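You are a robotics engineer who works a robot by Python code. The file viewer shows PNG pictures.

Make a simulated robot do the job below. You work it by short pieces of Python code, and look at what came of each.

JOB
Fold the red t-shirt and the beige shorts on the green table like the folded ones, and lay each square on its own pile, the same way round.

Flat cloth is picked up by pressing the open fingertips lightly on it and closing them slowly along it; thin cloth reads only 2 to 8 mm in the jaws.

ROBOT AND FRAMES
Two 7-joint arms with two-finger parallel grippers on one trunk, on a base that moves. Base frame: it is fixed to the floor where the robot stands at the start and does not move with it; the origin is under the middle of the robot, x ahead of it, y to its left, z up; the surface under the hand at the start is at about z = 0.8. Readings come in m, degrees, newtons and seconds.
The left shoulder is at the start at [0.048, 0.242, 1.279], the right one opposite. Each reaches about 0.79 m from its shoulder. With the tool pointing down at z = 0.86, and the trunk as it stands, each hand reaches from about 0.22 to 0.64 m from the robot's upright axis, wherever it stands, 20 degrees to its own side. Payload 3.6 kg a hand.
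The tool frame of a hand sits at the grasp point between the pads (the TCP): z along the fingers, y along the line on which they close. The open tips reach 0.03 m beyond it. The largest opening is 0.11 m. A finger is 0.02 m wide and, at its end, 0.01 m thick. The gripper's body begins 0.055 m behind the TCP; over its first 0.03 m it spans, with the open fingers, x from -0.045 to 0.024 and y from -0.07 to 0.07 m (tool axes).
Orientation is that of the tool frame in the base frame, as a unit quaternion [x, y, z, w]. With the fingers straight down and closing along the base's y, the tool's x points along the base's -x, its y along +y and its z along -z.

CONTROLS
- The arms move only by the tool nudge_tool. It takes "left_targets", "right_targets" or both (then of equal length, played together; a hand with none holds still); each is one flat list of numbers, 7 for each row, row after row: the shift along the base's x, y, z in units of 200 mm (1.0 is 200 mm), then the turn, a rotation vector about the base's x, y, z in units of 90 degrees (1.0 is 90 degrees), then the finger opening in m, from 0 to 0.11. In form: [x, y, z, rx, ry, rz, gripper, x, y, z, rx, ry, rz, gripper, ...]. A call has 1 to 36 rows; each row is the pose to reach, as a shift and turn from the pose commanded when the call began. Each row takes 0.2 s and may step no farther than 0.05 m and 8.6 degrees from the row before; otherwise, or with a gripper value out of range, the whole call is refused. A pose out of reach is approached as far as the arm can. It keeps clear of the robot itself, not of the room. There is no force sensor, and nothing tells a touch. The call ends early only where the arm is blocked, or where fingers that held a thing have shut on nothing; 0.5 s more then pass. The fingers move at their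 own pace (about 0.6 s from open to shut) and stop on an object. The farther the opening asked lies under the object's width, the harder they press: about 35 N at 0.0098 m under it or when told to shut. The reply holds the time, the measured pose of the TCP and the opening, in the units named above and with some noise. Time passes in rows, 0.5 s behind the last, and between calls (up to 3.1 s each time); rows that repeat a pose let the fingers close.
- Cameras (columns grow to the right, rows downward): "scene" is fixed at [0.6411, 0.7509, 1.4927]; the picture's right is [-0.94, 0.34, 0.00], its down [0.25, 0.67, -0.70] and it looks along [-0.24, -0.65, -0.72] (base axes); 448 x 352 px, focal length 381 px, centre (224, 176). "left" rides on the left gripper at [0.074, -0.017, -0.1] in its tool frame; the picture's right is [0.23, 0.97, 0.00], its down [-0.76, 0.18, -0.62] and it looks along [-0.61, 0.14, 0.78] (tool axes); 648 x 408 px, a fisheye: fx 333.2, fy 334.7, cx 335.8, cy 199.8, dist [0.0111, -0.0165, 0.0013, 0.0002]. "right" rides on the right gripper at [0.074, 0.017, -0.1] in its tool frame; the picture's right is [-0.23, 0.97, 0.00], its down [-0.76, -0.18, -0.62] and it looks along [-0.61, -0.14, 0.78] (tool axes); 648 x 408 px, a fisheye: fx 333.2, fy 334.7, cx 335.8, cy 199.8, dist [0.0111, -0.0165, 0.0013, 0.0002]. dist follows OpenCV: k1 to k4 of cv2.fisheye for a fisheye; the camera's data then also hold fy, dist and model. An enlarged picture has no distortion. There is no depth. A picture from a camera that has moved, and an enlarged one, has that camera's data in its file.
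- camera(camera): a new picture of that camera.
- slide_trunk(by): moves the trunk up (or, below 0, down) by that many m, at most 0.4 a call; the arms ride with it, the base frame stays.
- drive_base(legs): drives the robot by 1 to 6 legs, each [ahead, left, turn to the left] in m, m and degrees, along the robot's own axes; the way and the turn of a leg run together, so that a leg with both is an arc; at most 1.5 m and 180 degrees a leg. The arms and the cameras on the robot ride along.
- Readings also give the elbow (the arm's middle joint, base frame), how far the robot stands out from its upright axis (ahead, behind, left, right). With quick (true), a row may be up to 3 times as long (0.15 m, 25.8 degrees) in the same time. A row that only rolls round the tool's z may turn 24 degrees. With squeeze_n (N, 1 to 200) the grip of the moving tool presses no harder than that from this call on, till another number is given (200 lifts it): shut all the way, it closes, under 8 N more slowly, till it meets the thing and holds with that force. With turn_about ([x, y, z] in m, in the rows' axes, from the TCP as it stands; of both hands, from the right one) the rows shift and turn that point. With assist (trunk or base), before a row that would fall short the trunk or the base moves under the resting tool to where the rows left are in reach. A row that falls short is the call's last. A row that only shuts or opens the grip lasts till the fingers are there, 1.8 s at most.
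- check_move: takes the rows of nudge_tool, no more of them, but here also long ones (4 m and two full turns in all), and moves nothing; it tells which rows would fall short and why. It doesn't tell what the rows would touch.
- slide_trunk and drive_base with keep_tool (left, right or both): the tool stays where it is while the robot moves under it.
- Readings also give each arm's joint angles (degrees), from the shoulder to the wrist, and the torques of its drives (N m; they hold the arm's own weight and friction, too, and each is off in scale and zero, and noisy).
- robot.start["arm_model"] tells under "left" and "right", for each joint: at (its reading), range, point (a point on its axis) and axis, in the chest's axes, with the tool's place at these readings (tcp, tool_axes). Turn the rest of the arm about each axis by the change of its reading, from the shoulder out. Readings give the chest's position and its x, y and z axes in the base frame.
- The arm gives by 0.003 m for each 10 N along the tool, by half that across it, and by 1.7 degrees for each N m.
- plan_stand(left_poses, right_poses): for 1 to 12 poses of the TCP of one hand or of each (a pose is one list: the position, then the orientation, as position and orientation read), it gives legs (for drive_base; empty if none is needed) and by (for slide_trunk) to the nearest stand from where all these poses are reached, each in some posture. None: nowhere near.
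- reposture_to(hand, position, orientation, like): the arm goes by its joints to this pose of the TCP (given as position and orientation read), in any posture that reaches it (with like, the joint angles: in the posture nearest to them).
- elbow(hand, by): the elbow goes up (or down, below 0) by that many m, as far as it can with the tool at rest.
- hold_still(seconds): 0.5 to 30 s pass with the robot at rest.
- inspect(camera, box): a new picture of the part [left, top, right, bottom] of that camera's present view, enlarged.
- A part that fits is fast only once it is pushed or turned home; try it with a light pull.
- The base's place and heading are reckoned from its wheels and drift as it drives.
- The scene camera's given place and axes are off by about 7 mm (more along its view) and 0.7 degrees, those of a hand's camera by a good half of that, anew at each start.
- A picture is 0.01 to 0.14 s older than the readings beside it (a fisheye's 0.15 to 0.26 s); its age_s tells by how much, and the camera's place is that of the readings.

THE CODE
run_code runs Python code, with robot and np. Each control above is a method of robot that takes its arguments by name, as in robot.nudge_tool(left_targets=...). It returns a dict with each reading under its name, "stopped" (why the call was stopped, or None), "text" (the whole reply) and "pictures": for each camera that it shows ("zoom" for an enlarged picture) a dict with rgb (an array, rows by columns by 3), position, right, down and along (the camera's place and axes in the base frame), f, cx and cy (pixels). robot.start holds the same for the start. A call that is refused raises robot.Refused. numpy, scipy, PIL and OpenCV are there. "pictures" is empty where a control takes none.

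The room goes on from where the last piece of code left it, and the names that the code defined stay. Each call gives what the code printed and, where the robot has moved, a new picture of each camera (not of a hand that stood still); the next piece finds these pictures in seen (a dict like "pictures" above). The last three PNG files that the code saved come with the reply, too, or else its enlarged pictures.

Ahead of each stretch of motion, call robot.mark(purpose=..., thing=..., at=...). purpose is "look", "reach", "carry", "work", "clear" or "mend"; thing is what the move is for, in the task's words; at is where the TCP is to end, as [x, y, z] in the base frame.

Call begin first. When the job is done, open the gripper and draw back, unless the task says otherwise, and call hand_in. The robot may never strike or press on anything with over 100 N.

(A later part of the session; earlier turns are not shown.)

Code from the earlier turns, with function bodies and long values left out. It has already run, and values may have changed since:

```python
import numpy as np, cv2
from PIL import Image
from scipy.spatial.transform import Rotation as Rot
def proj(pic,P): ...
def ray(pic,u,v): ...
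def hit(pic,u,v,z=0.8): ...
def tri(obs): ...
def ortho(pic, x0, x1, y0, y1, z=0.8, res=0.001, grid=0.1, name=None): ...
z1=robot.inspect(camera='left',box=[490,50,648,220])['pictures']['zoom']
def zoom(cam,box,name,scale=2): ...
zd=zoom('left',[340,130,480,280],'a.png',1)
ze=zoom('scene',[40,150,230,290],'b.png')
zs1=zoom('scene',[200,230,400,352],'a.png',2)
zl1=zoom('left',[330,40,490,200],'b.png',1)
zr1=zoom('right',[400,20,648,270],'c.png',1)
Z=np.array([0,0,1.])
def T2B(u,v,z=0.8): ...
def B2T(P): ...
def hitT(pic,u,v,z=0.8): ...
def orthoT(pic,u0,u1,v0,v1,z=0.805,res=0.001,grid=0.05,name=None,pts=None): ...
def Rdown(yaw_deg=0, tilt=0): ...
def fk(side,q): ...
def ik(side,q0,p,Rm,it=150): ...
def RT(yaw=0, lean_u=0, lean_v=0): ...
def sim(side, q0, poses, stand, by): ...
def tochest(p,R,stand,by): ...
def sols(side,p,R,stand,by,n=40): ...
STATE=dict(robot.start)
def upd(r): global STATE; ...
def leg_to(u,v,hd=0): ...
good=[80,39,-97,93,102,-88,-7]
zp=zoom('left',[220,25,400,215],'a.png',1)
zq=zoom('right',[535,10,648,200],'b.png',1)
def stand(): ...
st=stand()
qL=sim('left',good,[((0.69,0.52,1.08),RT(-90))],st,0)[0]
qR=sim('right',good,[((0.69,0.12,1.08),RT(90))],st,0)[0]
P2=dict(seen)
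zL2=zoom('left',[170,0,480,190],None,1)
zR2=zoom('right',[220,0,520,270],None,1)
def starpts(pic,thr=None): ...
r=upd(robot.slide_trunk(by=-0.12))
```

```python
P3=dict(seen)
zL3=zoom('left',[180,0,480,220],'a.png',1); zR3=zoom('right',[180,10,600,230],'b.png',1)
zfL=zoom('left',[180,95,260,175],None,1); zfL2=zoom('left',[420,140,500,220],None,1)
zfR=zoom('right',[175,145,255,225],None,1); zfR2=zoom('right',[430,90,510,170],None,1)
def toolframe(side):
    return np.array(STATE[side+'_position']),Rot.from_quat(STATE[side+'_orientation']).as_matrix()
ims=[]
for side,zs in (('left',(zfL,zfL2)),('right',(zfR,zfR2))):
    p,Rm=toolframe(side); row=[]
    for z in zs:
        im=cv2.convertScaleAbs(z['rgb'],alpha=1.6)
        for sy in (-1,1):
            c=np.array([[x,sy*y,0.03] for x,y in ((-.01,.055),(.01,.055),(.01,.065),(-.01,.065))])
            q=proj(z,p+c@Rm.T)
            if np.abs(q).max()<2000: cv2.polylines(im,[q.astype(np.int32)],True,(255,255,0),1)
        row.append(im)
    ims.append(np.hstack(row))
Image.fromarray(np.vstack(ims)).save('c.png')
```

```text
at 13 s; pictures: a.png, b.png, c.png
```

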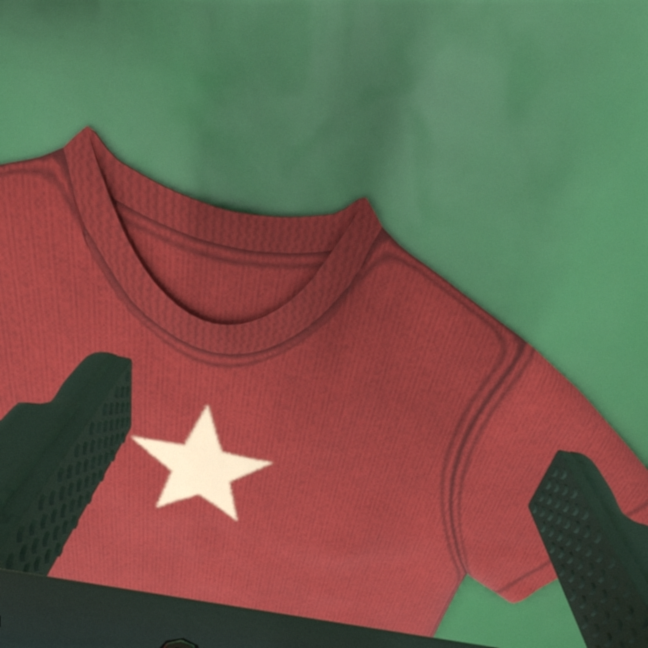

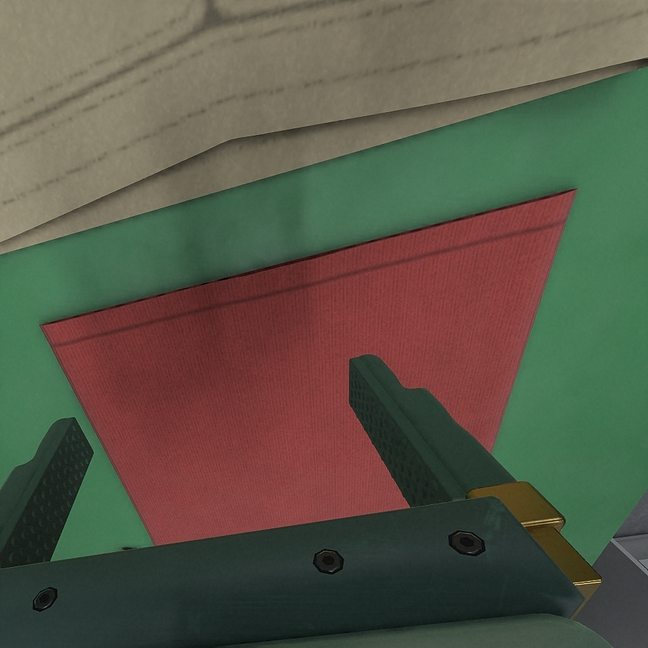

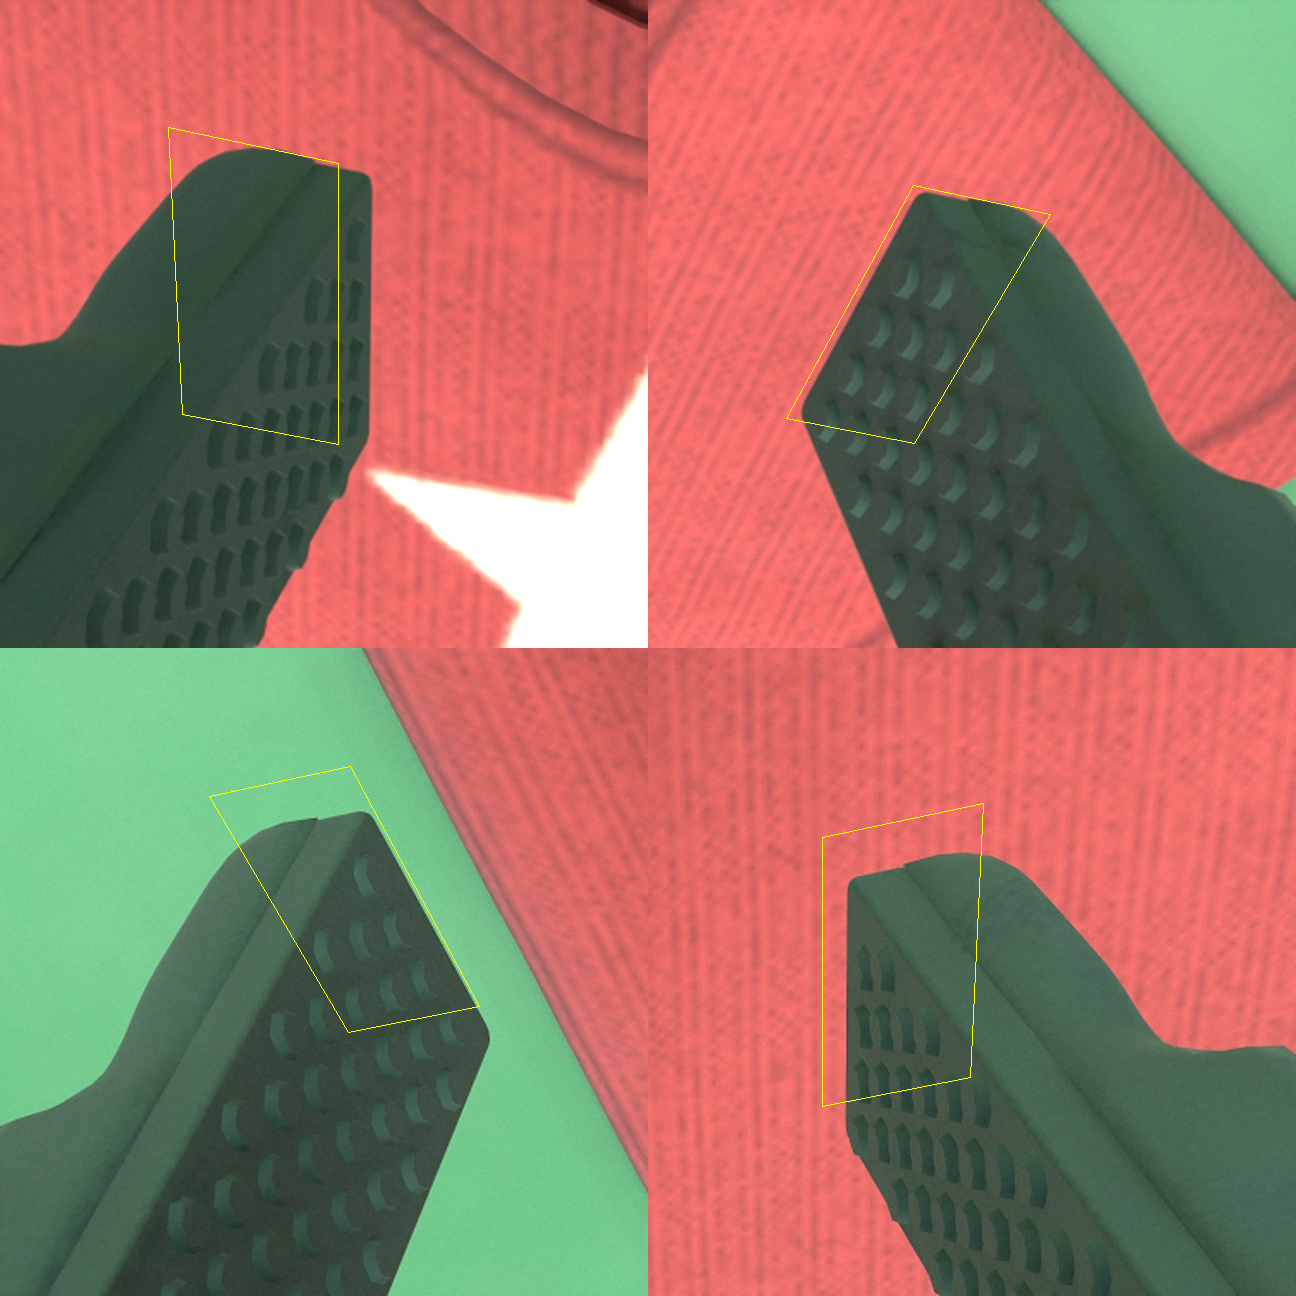

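```python
Image.fromarray(zL2['rgb']).save('a.png'); Image.fromarray(zR2['rgb']).save('b.png')
```

```text
at 13 s; pictures: a.png, b.png
```

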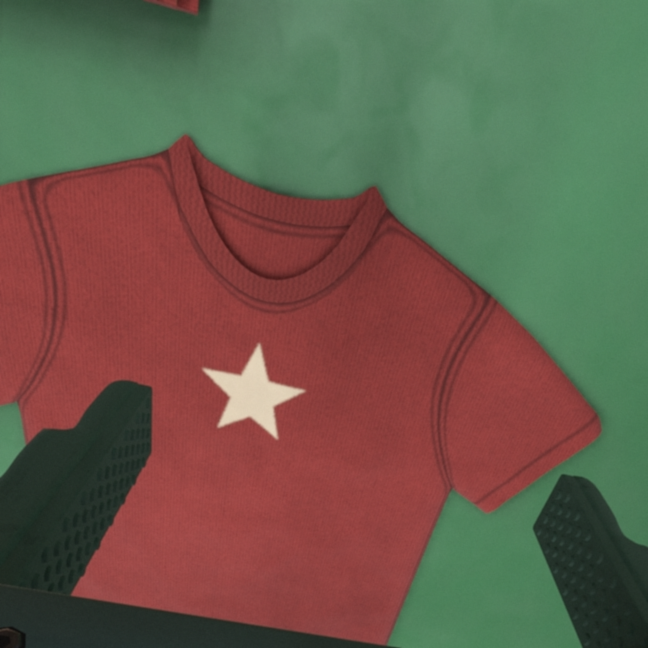

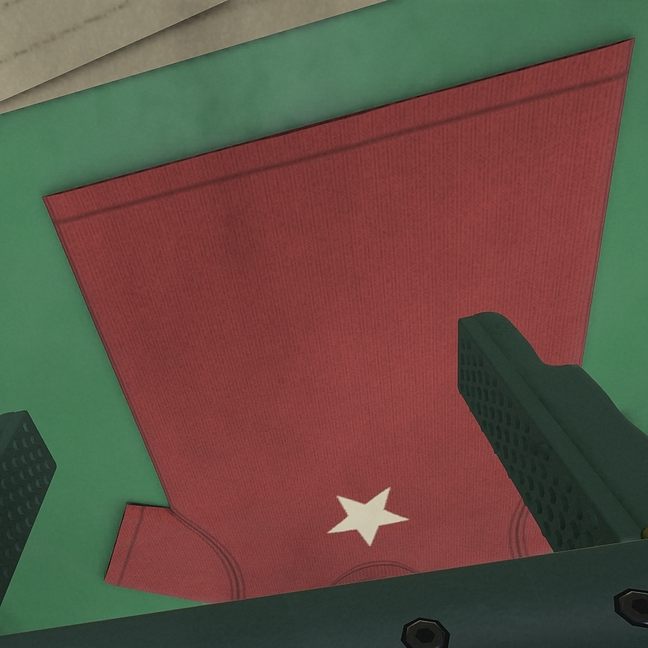

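```python
from scipy.optimize import least_squares
def corr(pic,c):
    # c: shift (cam axes) and rotation vector (cam axes)
    M=np.stack([pic['right'],pic['down'],pic['along']],1); M2=M@Rot.from_rotvec(c[3:6]).as_matrix()
    q=dict(pic); q['position']=pic['position']+M@c[:3]; q['right'],q['down'],q['along']=M2.T; return q
obs=[ # point, cam, pic, uv, epoch
('s0','left',zL2,(260,343),1),('s1','left',zL2,(202,368),1),('s2','left',zL2,(217,429),1),('s3','left',zL2,(278,440),1),('s4','left',zL2,(306,391),1),
('s0','left',zL3,(207,404),1),('s1','left',zL3,(131,436),1),('s2','left',zL3,(156,508),1),('s3','left',zL3,(238,521),1),('s4','left',zL3,(274,463),1),
('s0','right',zR2,(370,547),1),('s1','right',zR2,(410,519),1),('s2','right',zR2,(390,487),1),('s3','right',zR2,(336,495),1),('s4','right',zR2,(327,534),1),
('s0','left',zd,(325,344),0),('s1','left',zd,(272,274),0),('s2','left',zd,(162,304),0),('s3','left',zd,(154,386),0),('s4','left',zd,(253,409),0),
('s0','right',zr1,(614,373),0),('s1','right',zr1,(588,350),0),('s2','right',zr1,(517,385),0),('s3','right',zr1,(501,424),0),('s4','right',zr1,(556,417),0),
('s1','scene',zs1,(154.5,346),0),('s2','scene',zs1,(107.5,310.5),0),('s3','scene',zs1,(61,342),0),
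('af','left',zL2,(452,488),1),('af','left',zL3,(468,573),1),('af','right',zR2,(171,508),1),
('an','left',zL2,(19,403),1),('an','scene',zs1,(230,206),0),('an','left',zl1,(145,353),0),('an','right',zr1,(546,222),0),
('hf','right',zR2,(43,197),1),('hf','right',zR3,(40,324),1),('hf','scene',ze,(124,300),0),
('hn','right',zR2,(634,39),1),('hn','right',zR3,(577,189),1),('hn','scene',zs1,(62,18),0),
('c1','left',zL2,(186,134),1),('c1','left',zL3,(88,125),1),('c2','left',zL2,(375,186),1),('c2','left',zL3,(365,197),1),
('shf','left',zL2,(495,300),1),('shf','left',zL3,(531,345),1)]
names=sorted(set(o[0] for o in obs)); X0={n:hit(*[(o[2],*o[3]) for o in obs if o[0]==n][0],0.805) for n in names}
tf={s:toolframe(s) for s in('left','right')}
fobs=[('left',zfL,(372,174),(.01,-.055)),('left',zfL,(369,442),(-.01,-.055)),('left',zfL2,(920-648,190),(.01,.055)),('left',zfL2,(801-648,413),(-.01,.055)),
('right',zfR,(369,810-648),(.01,-.055)),('right',zfR,(491,1040-648),(-.01,-.055)),('right',zfR2,(848-648,878-648),(.01,.055)),('right',zfR2,(846-648,1133-648),(-.01,.055))]
ci={'left':0,'right':6,'scene':12}
def res(x):
    out=[]; od=x[18:21]; zc=x[21]; X=x[22:].reshape(-1,3)
    for n,cam,pic,uv,ep in obs:
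        P=X[names.index(n)].copy()
        if ep==0: P=Rot.from_euler('z',od[2]).apply(P-[0.5,0.5,0])+[0.5+od[0],0.5+od[1],0]
        q=corr(pic,x[ci[cam]:ci[cam]+6]); d=ray(q,*uv); out+=list(np.cross(P-q['position'],d)/(0.0012))
    for s,pic,uv,(a,b) in fobs:
        P=tf[s][0]+tf[s][1]@np.array([a*0.96,b,0.03]); q=corr(pic,x[ci[s]:ci[s]+6]); out+=list(np.cross(P-q['position'],ray(q,*uv))/0.0003)
    out+=list(x[0:3]/0.003)+list(x[3:6]/0.005)+list(x[6:9]/0.003)+list(x[9:12]/0.005)+list(x[12:15]/0.007)+list(x[15:18]/0.01)+list(od/0.008)
    out+=list((X[:,2]-zc)/0.0015)
    return np.array(out)
x0=np.r_[np.zeros(21),0.805,np.array([X0[n] for n in names]).ravel()]
so=least_squares(res,x0); x=so.x
CAL={k:x[i:i+6] for k,i in ci.items()}; print({k:v.round(4) for k,v in CAL.items()},x[18:22].round(4),so.cost)
for n,P in zip(names,x[22:].reshape(-1,3)): print(n,B2T(P).round(4))
ODO=x[18:21]
```

```text
{'left': array([-0.001 , -0.0026, -0.0019, -0.018 , -0.0016, -0.0046]), 'right': array([-0.0013, -0.0041,  0.0009, -0.011 ,  0.0005,  0.0002]), 'scene': array([-0.0037,  0.0051, -0.0155, -0.005 , -0.0031,  0.0044])} [ 0.0102  0.0057 -0.0043  0.8035] 57.84173008908132
af [0.8078 0.3668 0.8007]
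an [0.4699 0.3636 0.7993]
c1 [0.5852 0.5543 0.8038]
c2 [0.6911 0.5551 0.8036]
hf [0.8073 0.1025 0.803 ]
hn [0.4749 0.1024 0.8029]
s0 [0.6397 0.4504 0.8051]
s1 [0.6026 0.4228 0.8045]
s2 [0.6172 0.3795 0.8056]
s3 [0.663  0.3796 0.8051]
s4 [0.6768 0.424  0.8052]
shf [0.7816 0.5136 0.8033]
at 13 s; pictures: none, as the robot has not moved
```

```python
from scipy.spatial.transform import Slerp
from scipy.interpolate import PchipInterpolator
CMD={}
def sync(sides=('left','right')):
    for s in sides:
        g=CMD[s][2] if s in CMD else 0.11
        CMD[s]=(np.array(STATE[s+'_position']),Rot.from_quat(STATE[s+'_orientation']),g)
sync()
def path(side,wps,n,ease=True):
    # wps: list of (uvz,Rot,grip) ; smooth curve from the commanded pose
    P=[CMD[side][0]]+[T2B(*w[0]) for w in wps]; Rs=[CMD[side][1]]+[w[1] for w in wps]; G=[CMD[side][2]]+[w[2] for w in wps]
    return P,Rs,G
def build(W,speed=0.035,rot=7.0,n=None,ease=True):
    D={s:path(s,w,None) for s,w in W.items()}; k=len(next(iter(W.values())))
    seg=np.array([max(max(np.linalg.norm(P[i+1]-P[i])/speed,np.degrees((Rs[i+1]*Rs[i].inv()).magnitude())/rot,0.3) for P,Rs,G in D.values()) for i in range(k)])
    t=np.r_[0,np.cumsum(seg)]; N=n or max(1,int(np.ceil(t[-1]*(1.15 if ease else 1))))
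    while True:
        s=np.arange(1,N+1)/N
        if ease and N>3:
            a=min(0.2,2.0/N); vel=np.minimum(1,np.minimum((np.arange(N)+0.5)/N/a,(N-np.arange(N)-0.5)/N/a)); vel=np.maximum(vel,0.3); s=np.cumsum(vel)/vel.sum()
        tt=np.clip(s*t[-1],0,t[-1]); out={}; ok=True
        for sd,(P,Rs,G) in D.items():
            pp=PchipInterpolator(t,np.array([B2T(p) for p in P]))(tt); pp=np.array([T2B(*p) for p in pp]); rr=Slerp(t,Rot.concatenate(Rs))(tt); gg=np.interp(tt,t,G)
            dp=np.linalg.norm(np.diff(np.vstack([P[0],pp]),axis=0),axis=1); ra=Rot.concatenate([Rs[0],rr]); dr=np.degrees((ra[1:]*ra[:-1].inv()).magnitude())
            if dp.max()>0.049 or dr.max()>8.4: ok=False
            out[sd]=(pp,rr,gg)
        if ok: return out
        N+=1
def rows_of(side,pp,rr,gg):
    p0,R0,_=CMD[side]
    return [float(v) for i in range(len(pp)) for v in np.r_[(pp[i]-p0)/0.2,(rr[i]*R0.inv()).as_rotvec()/(np.pi/2),np.clip(gg[i],0,0.11)]]
def show():
    for s in('left','right'):
        p=np.array(STATE[s+'_position']); R=Rot.from_quat(STATE[s+'_orientation'])
        print(s,B2T(p).round(4),'dev mm',((B2T(p)-B2T(CMD[s][0]))*1000).round(1),'rot',np.degrees((R*CMD[s][1].inv()).magnitude()).round(1),'w',STATE[s+'_width'],'q',STATE[s+'_joint angles'],'tq',STATE[s+'_joint torques'])
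    print('t',STATE['time'],'chest z',STATE['chest position'][2])
def check(out):
    r=robot.check_move(**{s+'_targets':rows_of(s,*[a[:36] for a in o]) for s,o in out.items()}); print(len(next(iter(out.values()))[0]),'rows;',r['text'][:900]); return r
def play(out,**kw):
    N=len(next(iter(out.values()))[0])
    for a in range(0,N,36):
        sub={s:(o[0][a:a+36],o[1][a:a+36],o[2][a:a+36]) for s,o in out.items()}
        r=upd(robot.nudge_tool(**{s+'_targets':rows_of(s,*o) for s,o in sub.items()},**kw))
        extra=[l for l in r['text'].split('\n') if not l.startswith(('left_','right_','time','trunk','robot x','stands','chest'))]
        if extra: print(extra)
        for s,o in sub.items(): CMD[s]=(o[0][-1],o[1][len(o[0])-1],float(o[2][-1]))
        if r.get('stopped'): sync(list(sub)); break
    show(); return r
def go(W,**kw):
    b={k:kw.pop(k) for k in('speed','rot','n','ease') if k in kw}
    return play(build(W,**b),**kw)
def cam(name): return corr(robot.camera(camera=name)['pictures'][name],CAL[name])
def czoom(name,box,f=None,scale=1): return corr(zoom(name,box,f,scale),CAL[name])
o=build({'left':[((0.726,0.516,0.842),RT(-90),0.05)],'right':[((0.726,0.116,0.842),RT(90),0.05)]},speed=0.03)
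check(o)
robot.mark(purpose='reach',thing='red t-shirt',at=list(T2B(0.726,0.516,0.83)))
r=play(o)
```

```text
5 rows; every row is in reach
["left joints allow a turn about the tool's z of: [140.0, -200.0]", "right joints allow a turn about the tool's z of: [200.0, -140.0]"]
left [0.7256 0.5156 0.8407] dev mm [-0.4 -0.4 -1.3] rot 0.2 w 0.0501 q [80.9, 21.3, -76.4, 54.2, 103.8, -102.5, -26.8] tq [18.92, 0.58, 5.15, 1.19, -0.02, 0.09, 0.03]
right [0.7255 0.1159 0.841 ] dev mm [-0.5 -0.1 -1. ] rot 0.0 w 0.0504 q [81.1, 21.0, -76.8, 54.5, 104.0, -102.2, -25.8] tq [28.32, -1.91, 7.08, 2.03, 0.23, 0.05, -0.29]
t 15.5 chest z 1.1607
at 15 s; pictures: scene, right, left
```

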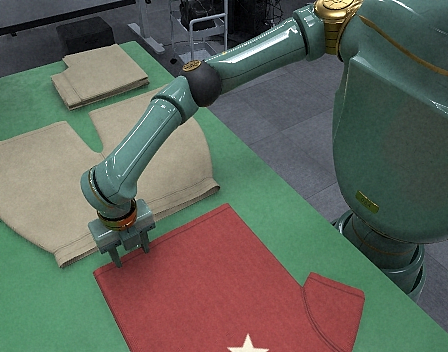

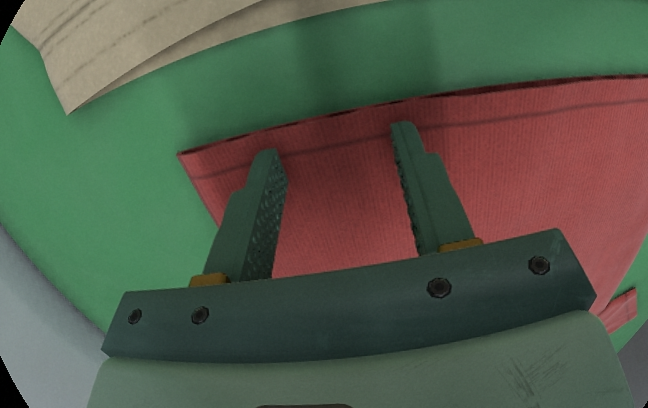

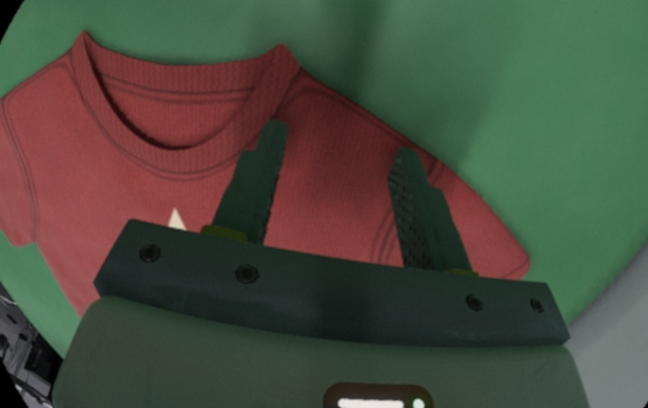

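```python
def tips(side):
    p,Rm=toolframe(side); w=STATE[side+'_width']/2
    return [B2T(p+Rm@np.array([a,b,0.03])) for a in(-.01,.01) for b in(-w,w)]
zl=czoom('left',[220,20,470,220]); zr=czoom('right',[160,60,460,260])
a=orthoT(zl,0.62,0.84,0.42,0.6,z=0.804,res=0.0004,grid=0.02,pts=tips('left')); b=orthoT(zr,0.62,0.84,0.04,0.22,z=0.804,res=0.0004,grid=0.02,pts=tips('right'))
Image.fromarray(np.hstack([a,b])).save('a.png')
def tq(n=1):
    return {s:np.array(STATE[s+'_joint torques']) for s in('left','right')}
T0=tq()
r=go({'left':[((0.726,0.516,0.830),RT(-90),0.05)],'right':[((0.726,0.116,0.830),RT(90),0.05)]},n=2)
def force(side,T0):
    q=STATE[side+'_joint angles']; t,TA,pts,axs=fk(side,q); J=np.cross(axs,t-pts); C=np.array(STATE['chest axes']).T
    d=np.array(STATE[side+'_joint torques'])-T0[side]; Jz=J@C.T@Z
    return round(float(-(Jz@d)/(Jz@Jz)),1)
print([force(s,T0) for s in('left','right')])
```

```text
["left joints allow a turn about the tool's z of: [140.0, -200.0]", "right joints allow a turn about the tool's z of: [200.0, -140.0]"]
left [0.7246 0.5156 0.8296] dev mm [-1.4 -0.4 -0.4] rot 0.3 w 0.0502 q [79.8, 20.7, -76.3, 52.9, 102.5, -100.9, -28.2] tq [18.67, 0.56, 4.82, 1.12, -0.03, 0.11, 0.04]
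right [0.7257 0.1166 0.833 ] dev mm [-0.3  0.6  3. ] rot 0.0 w 0.0502 q [80.3, 20.2, -76.7, 53.1, 102.9, -101.1, -27.0] tq [22.92, -1.1, 4.93, 1.78, 0.23, 0.42, -0.18]
t 16.3 chest z 1.1608
[0.6, 9.7]
at 16 s; pictures: scene, right, left, a.png
```

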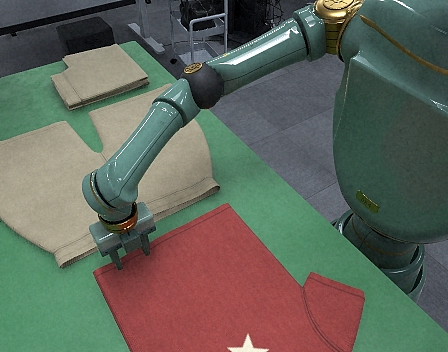

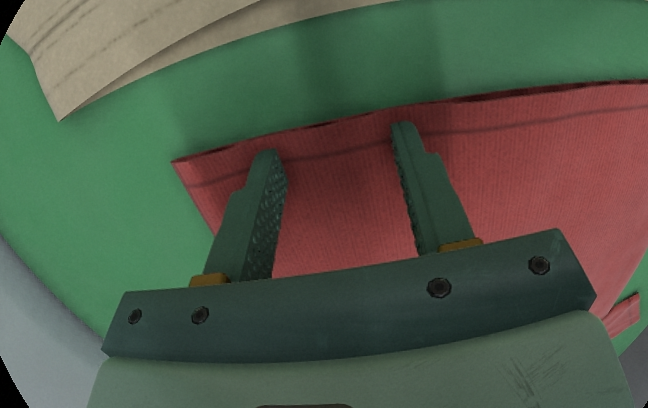

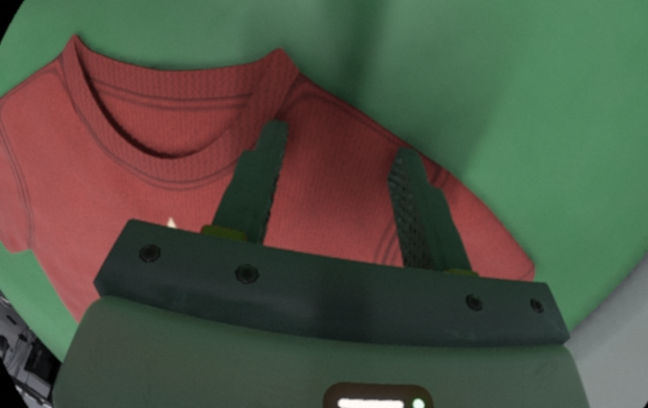

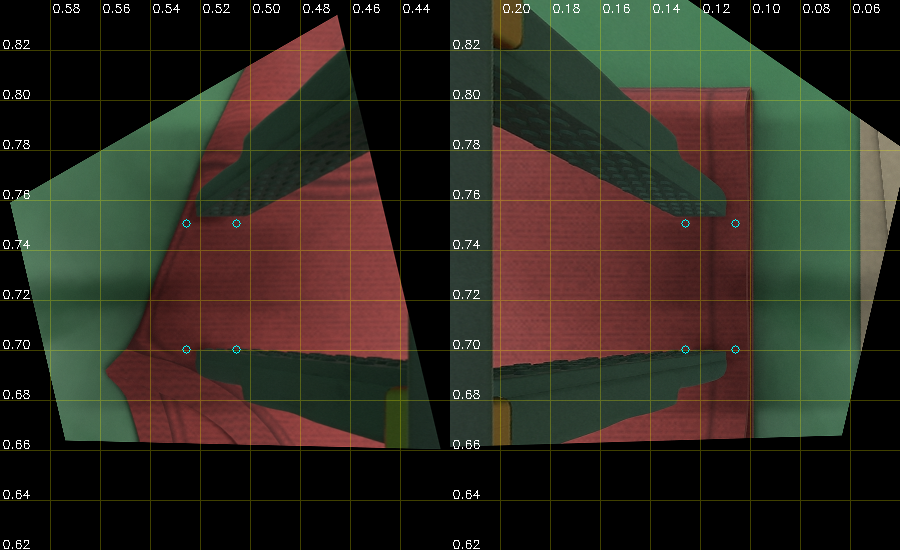

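```python
r=go({'left':[((0.727,0.516,0.826),RT(-90),0.05)],'right':[((0.726,0.116,0.831),RT(90),0.05)]},n=1)
print([force(s,T0) for s in('left','right')])
```

```text
["left joints allow a turn about the tool's z of: [140.0, -200.0]", "right joints allow a turn about the tool's z of: [200.0, -140.0]"]
left [0.7261 0.5158 0.8275] dev mm [-0.9 -0.2  1.5] rot 0.2 w 0.0502 q [79.8, 20.0, -76.2, 51.5, 102.3, -100.7, -29.0] tq [17.34, -0.09, 3.99, 0.62, -0.23, 0.19, -0.02]
right [0.7255 0.1165 0.833 ] dev mm [-0.5  0.5  2. ] rot 0.2 w 0.0502 q [80.3, 20.2, -76.7, 53.0, 102.9, -101.0, -27.0] tq [22.14, -1.51, 5.08, 1.53, 0.1, 0.4, -0.35]
t 16.9 chest z 1.1607
[3.3, 10.8]
at 17 s; pictures: scene
```

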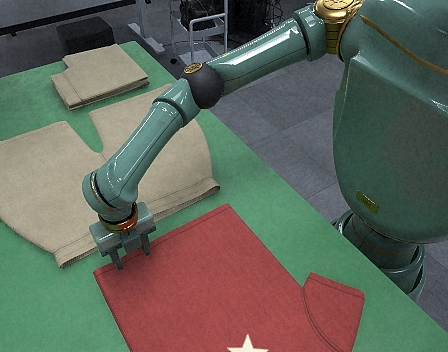

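```python
def grip(G,n=7,dz=None,hold=1,**kw):
    out={}
    for s,g in G.items():
        p,R,g0=CMD[s]; d=(dz or {}).get(s,0)
        gg=np.r_[np.linspace(g0,g,n+1)[1:],[g]*hold]
        out[s]=(np.array([p+d*Z]*len(gg)),Rot.concatenate([R]*len(gg)),gg)
    return play(out,**kw)
robot.mark(purpose='work',thing='red t-shirt',at=list(T2B(0.726,0.516,0.83)))
r=grip({'left':0,'right':0},n=8,dz={'left':-0.001})
zl=czoom('left',[220,20,470,220],'a.png'); zr=czoom('right',[200,60,460,260],'b.png')
```

```text
["left joints allow a turn about the tool's z of: [140.0, -200.0]", "right joints allow a turn about the tool's z of: [200.0, -140.0]"]
left [0.7267 0.5153 0.8274] dev mm [-0.3 -0.7  2.4] rot 0.2 w 0.0034 q [79.7, 20.1, -76.0, 51.5, 102.1, -100.4, -29.1] tq [15.43, 0.36, 3.13, 0.75, -0.1, 0.18, -0.03]
right [0.7254 0.1166 0.8335] dev mm [-0.6  0.6  2.5] rot 0.4 w 0.0042 q [80.4, 20.0, -76.7, 52.8, 103.0, -101.4, -27.1] tq [23.51, -0.73, 5.39, 1.82, 0.0, 0.26, -0.22]
t 25.0 chest z 1.1607
at 25 s; pictures: scene, right, left, a.png, b.png
```

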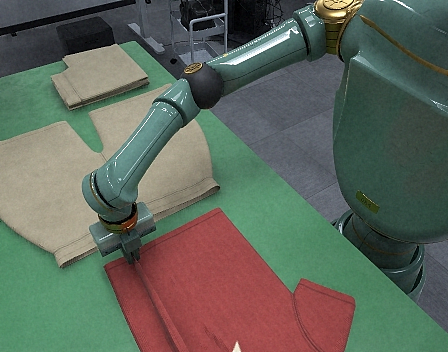

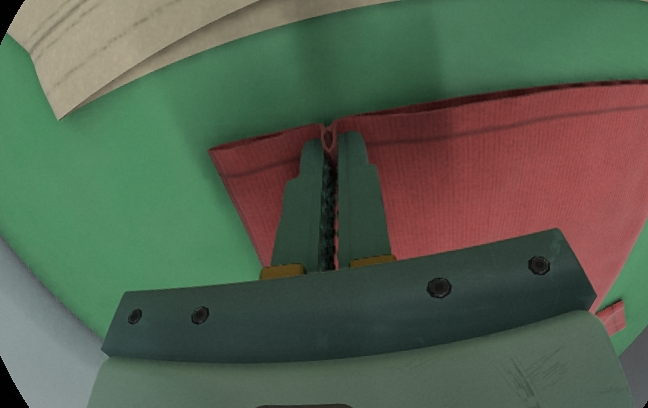

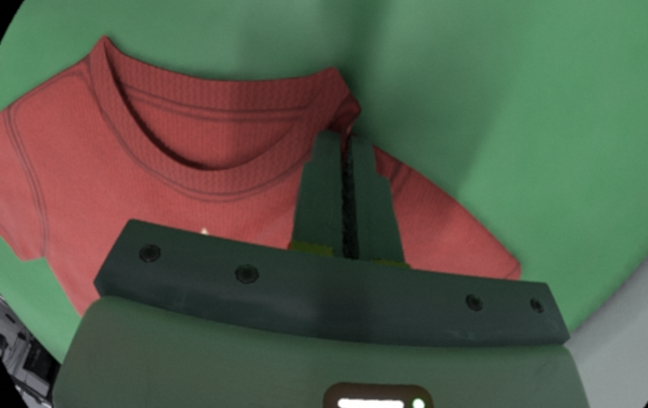

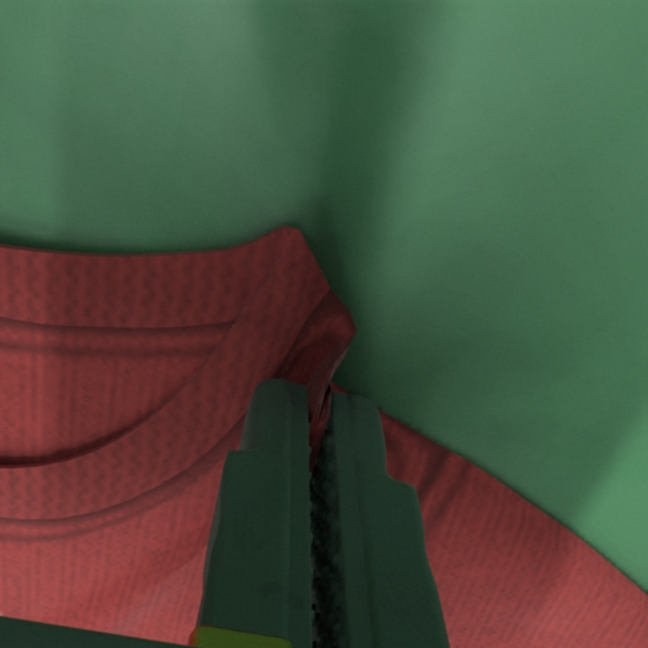

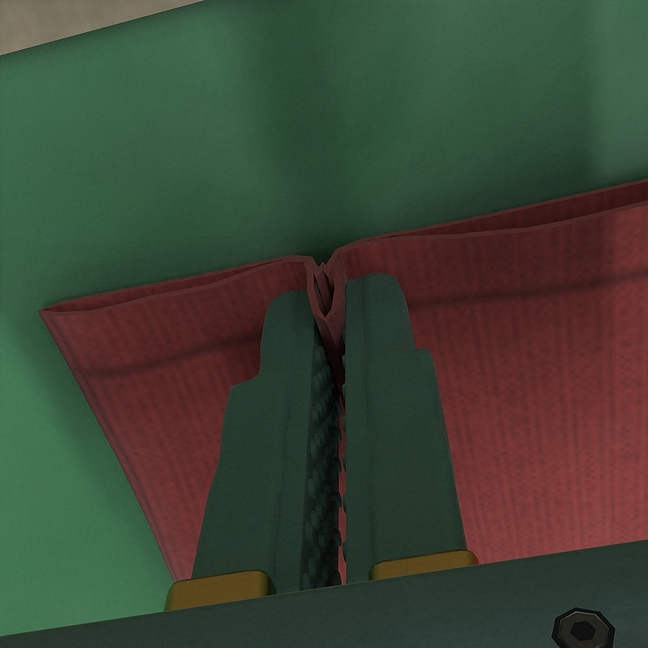

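```python
DZ={'left':-0.0025,'right':0.003}
def both(f):
    return {s:[((p[0],p[1],p[2]+DZ[s]),R,g) for p,R,g in f(s)] for s in('left','right')}
YW={'left':-90,'right':90}; VV={'left':0.517,'right':0.115}
o=build(both(lambda s:[((0.72,VV[s],0.92),RT(YW[s],3),0),((0.735,VV[s],1.06),RT(YW[s],16),0),((0.785,VV[s],1.18),RT(YW[s],32),0)]),speed=0.028)
c=check(o)
if 'every row' in c['text']:
    robot.mark(purpose='work',thing='red t-shirt',at=list(T2B(0.785,0.517,1.18)))
    r=play(o)
```

```text
15 rows; every row is in reach
["left joints allow a turn about the tool's z of: [150.0, -190.0]", "right joints allow a turn about the tool's z of: [190.0, -150.0]"]
left [0.7847 0.5167 1.1768] dev mm [-0.3 -0.3 -0.7] rot 0.4 w 0.0034 q [108.7, 25.5, -68.7, 65.7, 102.5, -110.5, -18.6] tq [18.41, 0.29, 5.5, 0.32, -0.52, 0.04, 0.03]
right [0.7854 0.1153 1.1825] dev mm [ 0.4  0.3 -0.5] rot 0.2 w 0.0042 q [109.5, 24.4, -68.7, 64.6, 103.2, -111.6, -17.5] tq [26.53, -1.05, 7.87, 0.83, -0.59, 0.27, -0.31]
t 28.6 chest z 1.1607
at 29 s; pictures: scene, right, left
```

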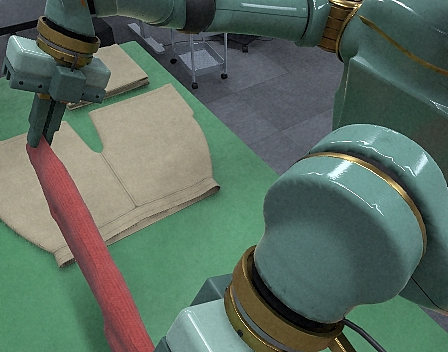

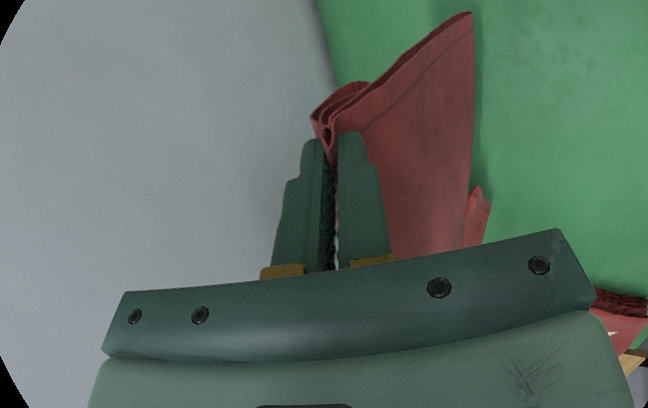

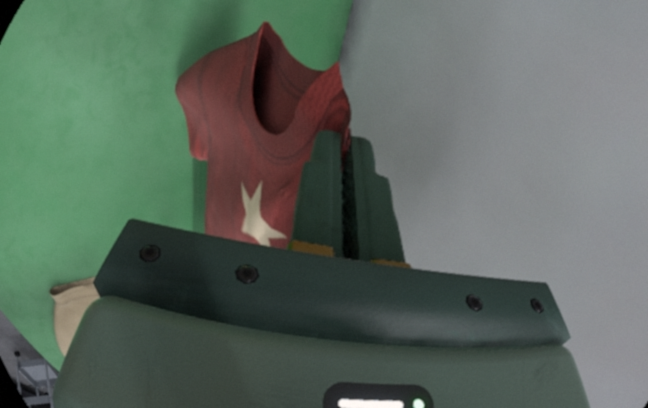

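```python
zl=czoom('left',[150,10,390,250],'a.png'); zr=czoom('right',[290,0,540,250],'b.png'); zs=czoom('scene',[0,120,250,352],'c.png',2)
```

```text
at 30 s; pictures: a.png, b.png, c.png
```

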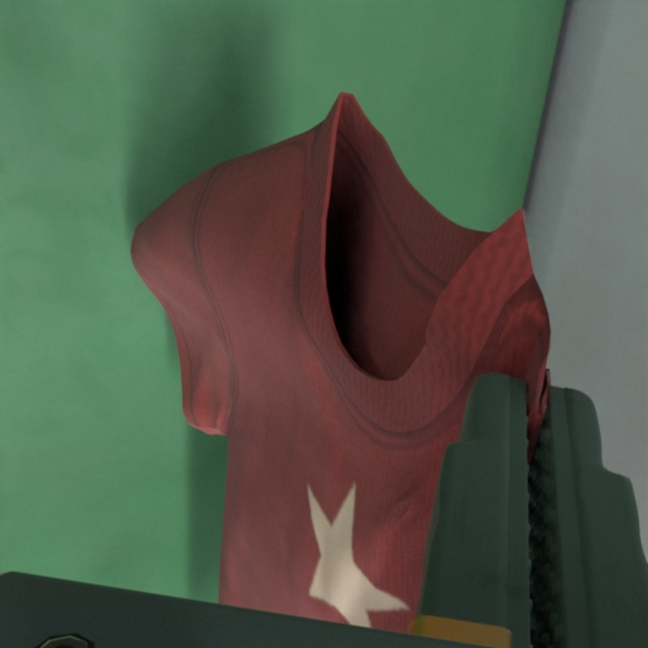

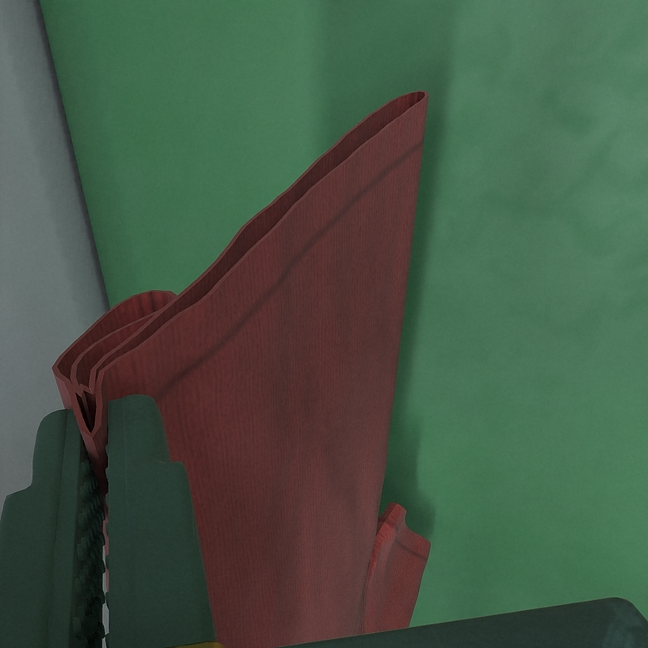

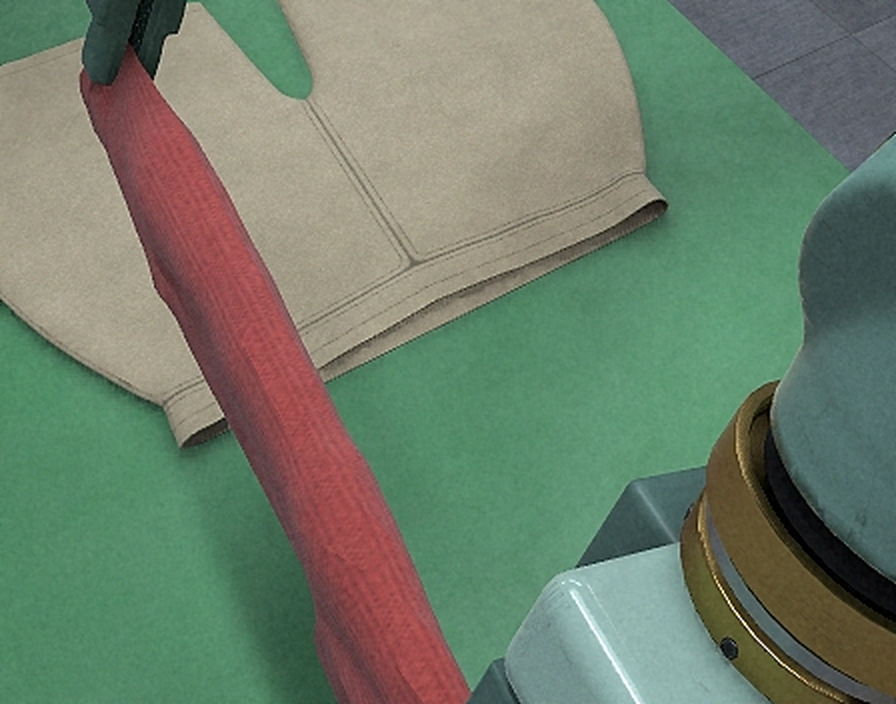

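```python
P,e=tri([(zl,133,250),(zr,431,541)]); print(B2T(P),e)
P,e=tri([(zl,205,434),(zr,398,503)]); print(B2T(P),e)
for z in (0.805,0.83,0.86): print(z,hitT(zl,133,250,z),hitT(zr,431,541,z))
for z in (0.88,0.9,0.92): print(z,hitT(zr,425,93,z),hitT(zl,226,600,z))
```

```text
[0.77814031 0.41889368 0.82994359] [0.0007945211644992142, 0.000794521164499455]
[0.79412671 0.33799857 0.88974956] [0.0014397395406959318, 0.0014397395406959064]
0.805 [0.781  0.4086 0.805 ] [0.7824 0.4412 0.805 ]
0.83 [0.7773 0.419  0.83  ] [0.7789 0.4189 0.83  ]
0.86 [0.7729 0.4314 0.86  ] [0.7748 0.3923 0.86  ]
0.88 [0.7939 0.1066 0.88  ] [0.8061 0.1861 0.88  ]
0.9 [0.7899 0.1031 0.9   ] [0.8012 0.2081 0.9   ]
0.92 [0.786  0.0995 0.92  ] [0.7964 0.23   0.92  ]
at 30 s; pictures: none, as the robot has not moved
```

```python
def TP(tip,R,g):
    t=B2T(T2B(*tip)-0.03*R.as_matrix()[:,2]); return (tuple(t),R,g)
pl=[(0.775,1.125,32),(0.735,1.106,31),(0.60,0.98,27),(0.475,0.855,21),(0.425,0.813,18)]
o=build(both(lambda s:[TP((u,VV[s],z),RT(YW[s],l),0) for u,z,l in pl]),speed=0.024)
c=check(o)
if 'every row' in c['text']:
    robot.mark(purpose='work',thing='red t-shirt',at=list(T2B(0.416,0.517,0.84)))
    r=play(o)
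```

```text
25 rows; left hand would fall short: row 22, 23, 24, 25 (row 22: joint 4 at its end (1 is at the shoulder); short by 0.023 m and 1.0 degrees; the last pose is in reach with the trunk moved by 0.05 m; with assist the robot looks for a place from which the rows are in reach)
right hand would fall short: row 21, 22, 23, 24, 25 (row 21: joint 4 at its end (1 is at the shoulder); short by 0.006 m and 0.0 degrees; the last pose is in reach with the trunk moved by 0.05 m; with assist the robot looks for a place from which the rows are in reach)
at 30 s; pictures: scene
```

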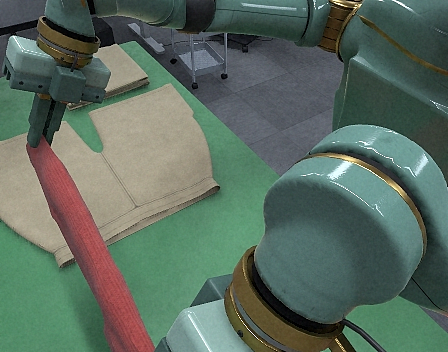

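```python
pl=[(0.778,1.125,32),(0.738,1.106,30),(0.603,0.98,20),(0.478,0.855,8),(0.428,0.811,4)]
o=build(both(lambda s:[TP((u,VV[s],z),RT(YW[s],l),0) for u,z,l in pl]),speed=0.024)
c=check(o)
if 'every row' in c['text']:
    robot.mark(purpose='work',thing='red t-shirt',at=list(T2B(0.426,0.517,0.84)))
    r=play(o)
```

```text
24 rows; every row is in reach
["left joints allow a turn about the tool's z of: [190.0, -140.0]", "right joints allow a turn about the tool's z of: [140.0, -200.0]"]
left [0.4253 0.5161 0.8383] dev mm [-0.6 -0.9 -0.1] rot 0.5 w 0.0032 q [72.8, 56.3, -92.6, 138.8, 88.4, -102.1, 26.0] tq [9.53, 2.26, 4.34, 1.62, 0.1, -0.14, -0.01]
right [0.4252 0.1153 0.8441] dev mm [-0.7  0.3  0.2] rot 0.3 w 0.0042 q [74.4, 55.1, -92.9, 139.2, 90.3, -102.9, 27.9] tq [13.57, 1.28, 6.06, 3.44, 0.02, 0.08, -0.18]
t 35.2 chest z 1.1607
at 35 s; pictures: scene, right, left
```

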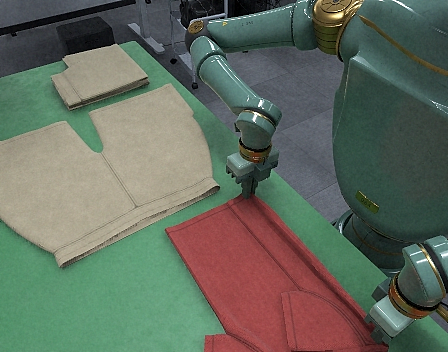

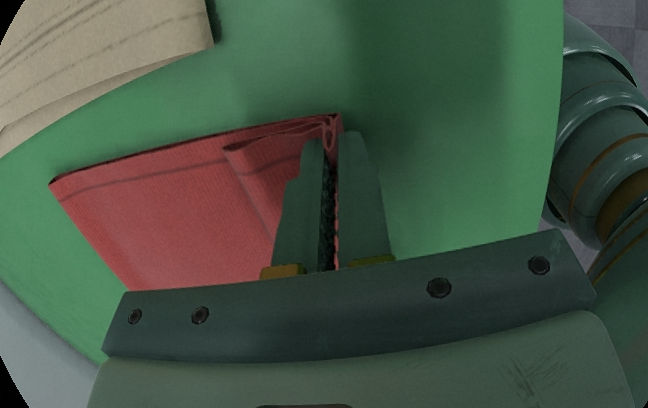

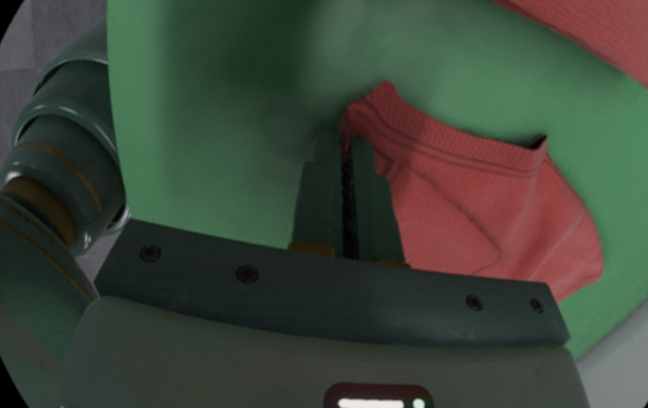

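```python
robot.mark(purpose='clear',thing='red t-shirt',at=list(T2B(0.42,0.517,0.87)))
o=build(both(lambda s:[((0.416,VV[s],0.843),RT(YW[s],2),0.025),((0.413,VV[s],0.855),RT(YW[s],0),0.04),((0.42,VV[s],0.885),RT(YW[s],0),0.04)]),n=5,ease=False)
c=check(o); r=play(o)
robot.mark(purpose='reach',thing='red t-shirt',at=list(T2B(0.73,0.44,0.83)))
o=build({'left':[((0.50,0.51,0.94),RT(-90),0.04),((0.63,0.49,0.96),RT(-90),0.04)],'right':[((0.50,0.115,0.94),RT(90),0.04),((0.60,0.115,0.96),RT(90),0.04)]})
c=check(o); r=play(o)
def maps(u0,u1,v0,v1,z=0.805,res=0.0008,cams=('left','right','scene'),grid=0.05):
    out={}
    for k,f in zip(cams,('a.png','b.png','c.png')):
        out[k]=cam(k); orthoT(out[k],u0,u1,v0,v1,z=z,res=res,name=f,grid=grid)
    return out
M=maps(0.33,0.85,0.0,0.65)
```

```text
5 rows; every row is in reach
["left joints allow a turn about the tool's z of: [200.0, -140.0]", "right joints allow a turn about the tool's z of: [140.0, -210.0]"]
left [0.4197 0.5165 0.8827] dev mm [-0.3 -0.5  0.2] rot 0.3 w 0.041 q [80.9, 57.1, -90.7, 141.3, 103.8, -106.1, 27.9] tq [9.19, 1.85, 4.59, 1.34, -0.04, 0.1, 0.02]
right [0.4197 0.1156 0.888 ] dev mm [-0.3  0.6  0. ] rot 0.2 w 0.0386 q [82.8, 55.3, -91.4, 141.2, 105.9, -106.8, 30.3] tq [13.83, -0.47, 6.42, 2.37, 0.05, 0.18, -0.19]
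t 36.9 chest z 1.1607
8 rows; every row is in reach
["left joints allow a turn about the tool's z of: [200.0, -200.0]", "right joints allow a turn about the tool's z of: [190.0, -210.0]"]
left [0.6293 0.4895 0.9594] dev mm [-0.7 -0.5 -0.6] rot 0.2 w 0.041 q [94.4, 36.2, -83.7, 93.9, 123.4, -114.3, 4.8] tq [15.74, -0.29, 6.86, -0.47, -0.13, 0.1, -0.04]
right [0.6003 0.1149 0.9594] dev mm [ 0.3 -0.1 -0.6] rot 0.4 w 0.0386 q [94.6, 42.4, -84.3, 102.4, 124.3, -114.1, 7.3] tq [21.42, -0.61, 9.25, 0.95, -0.03, 0.26, -0.19]
t 39.1 chest z 1.1607
at 39 s; pictures: scene, right, left, a.png, b.png, c.png
```

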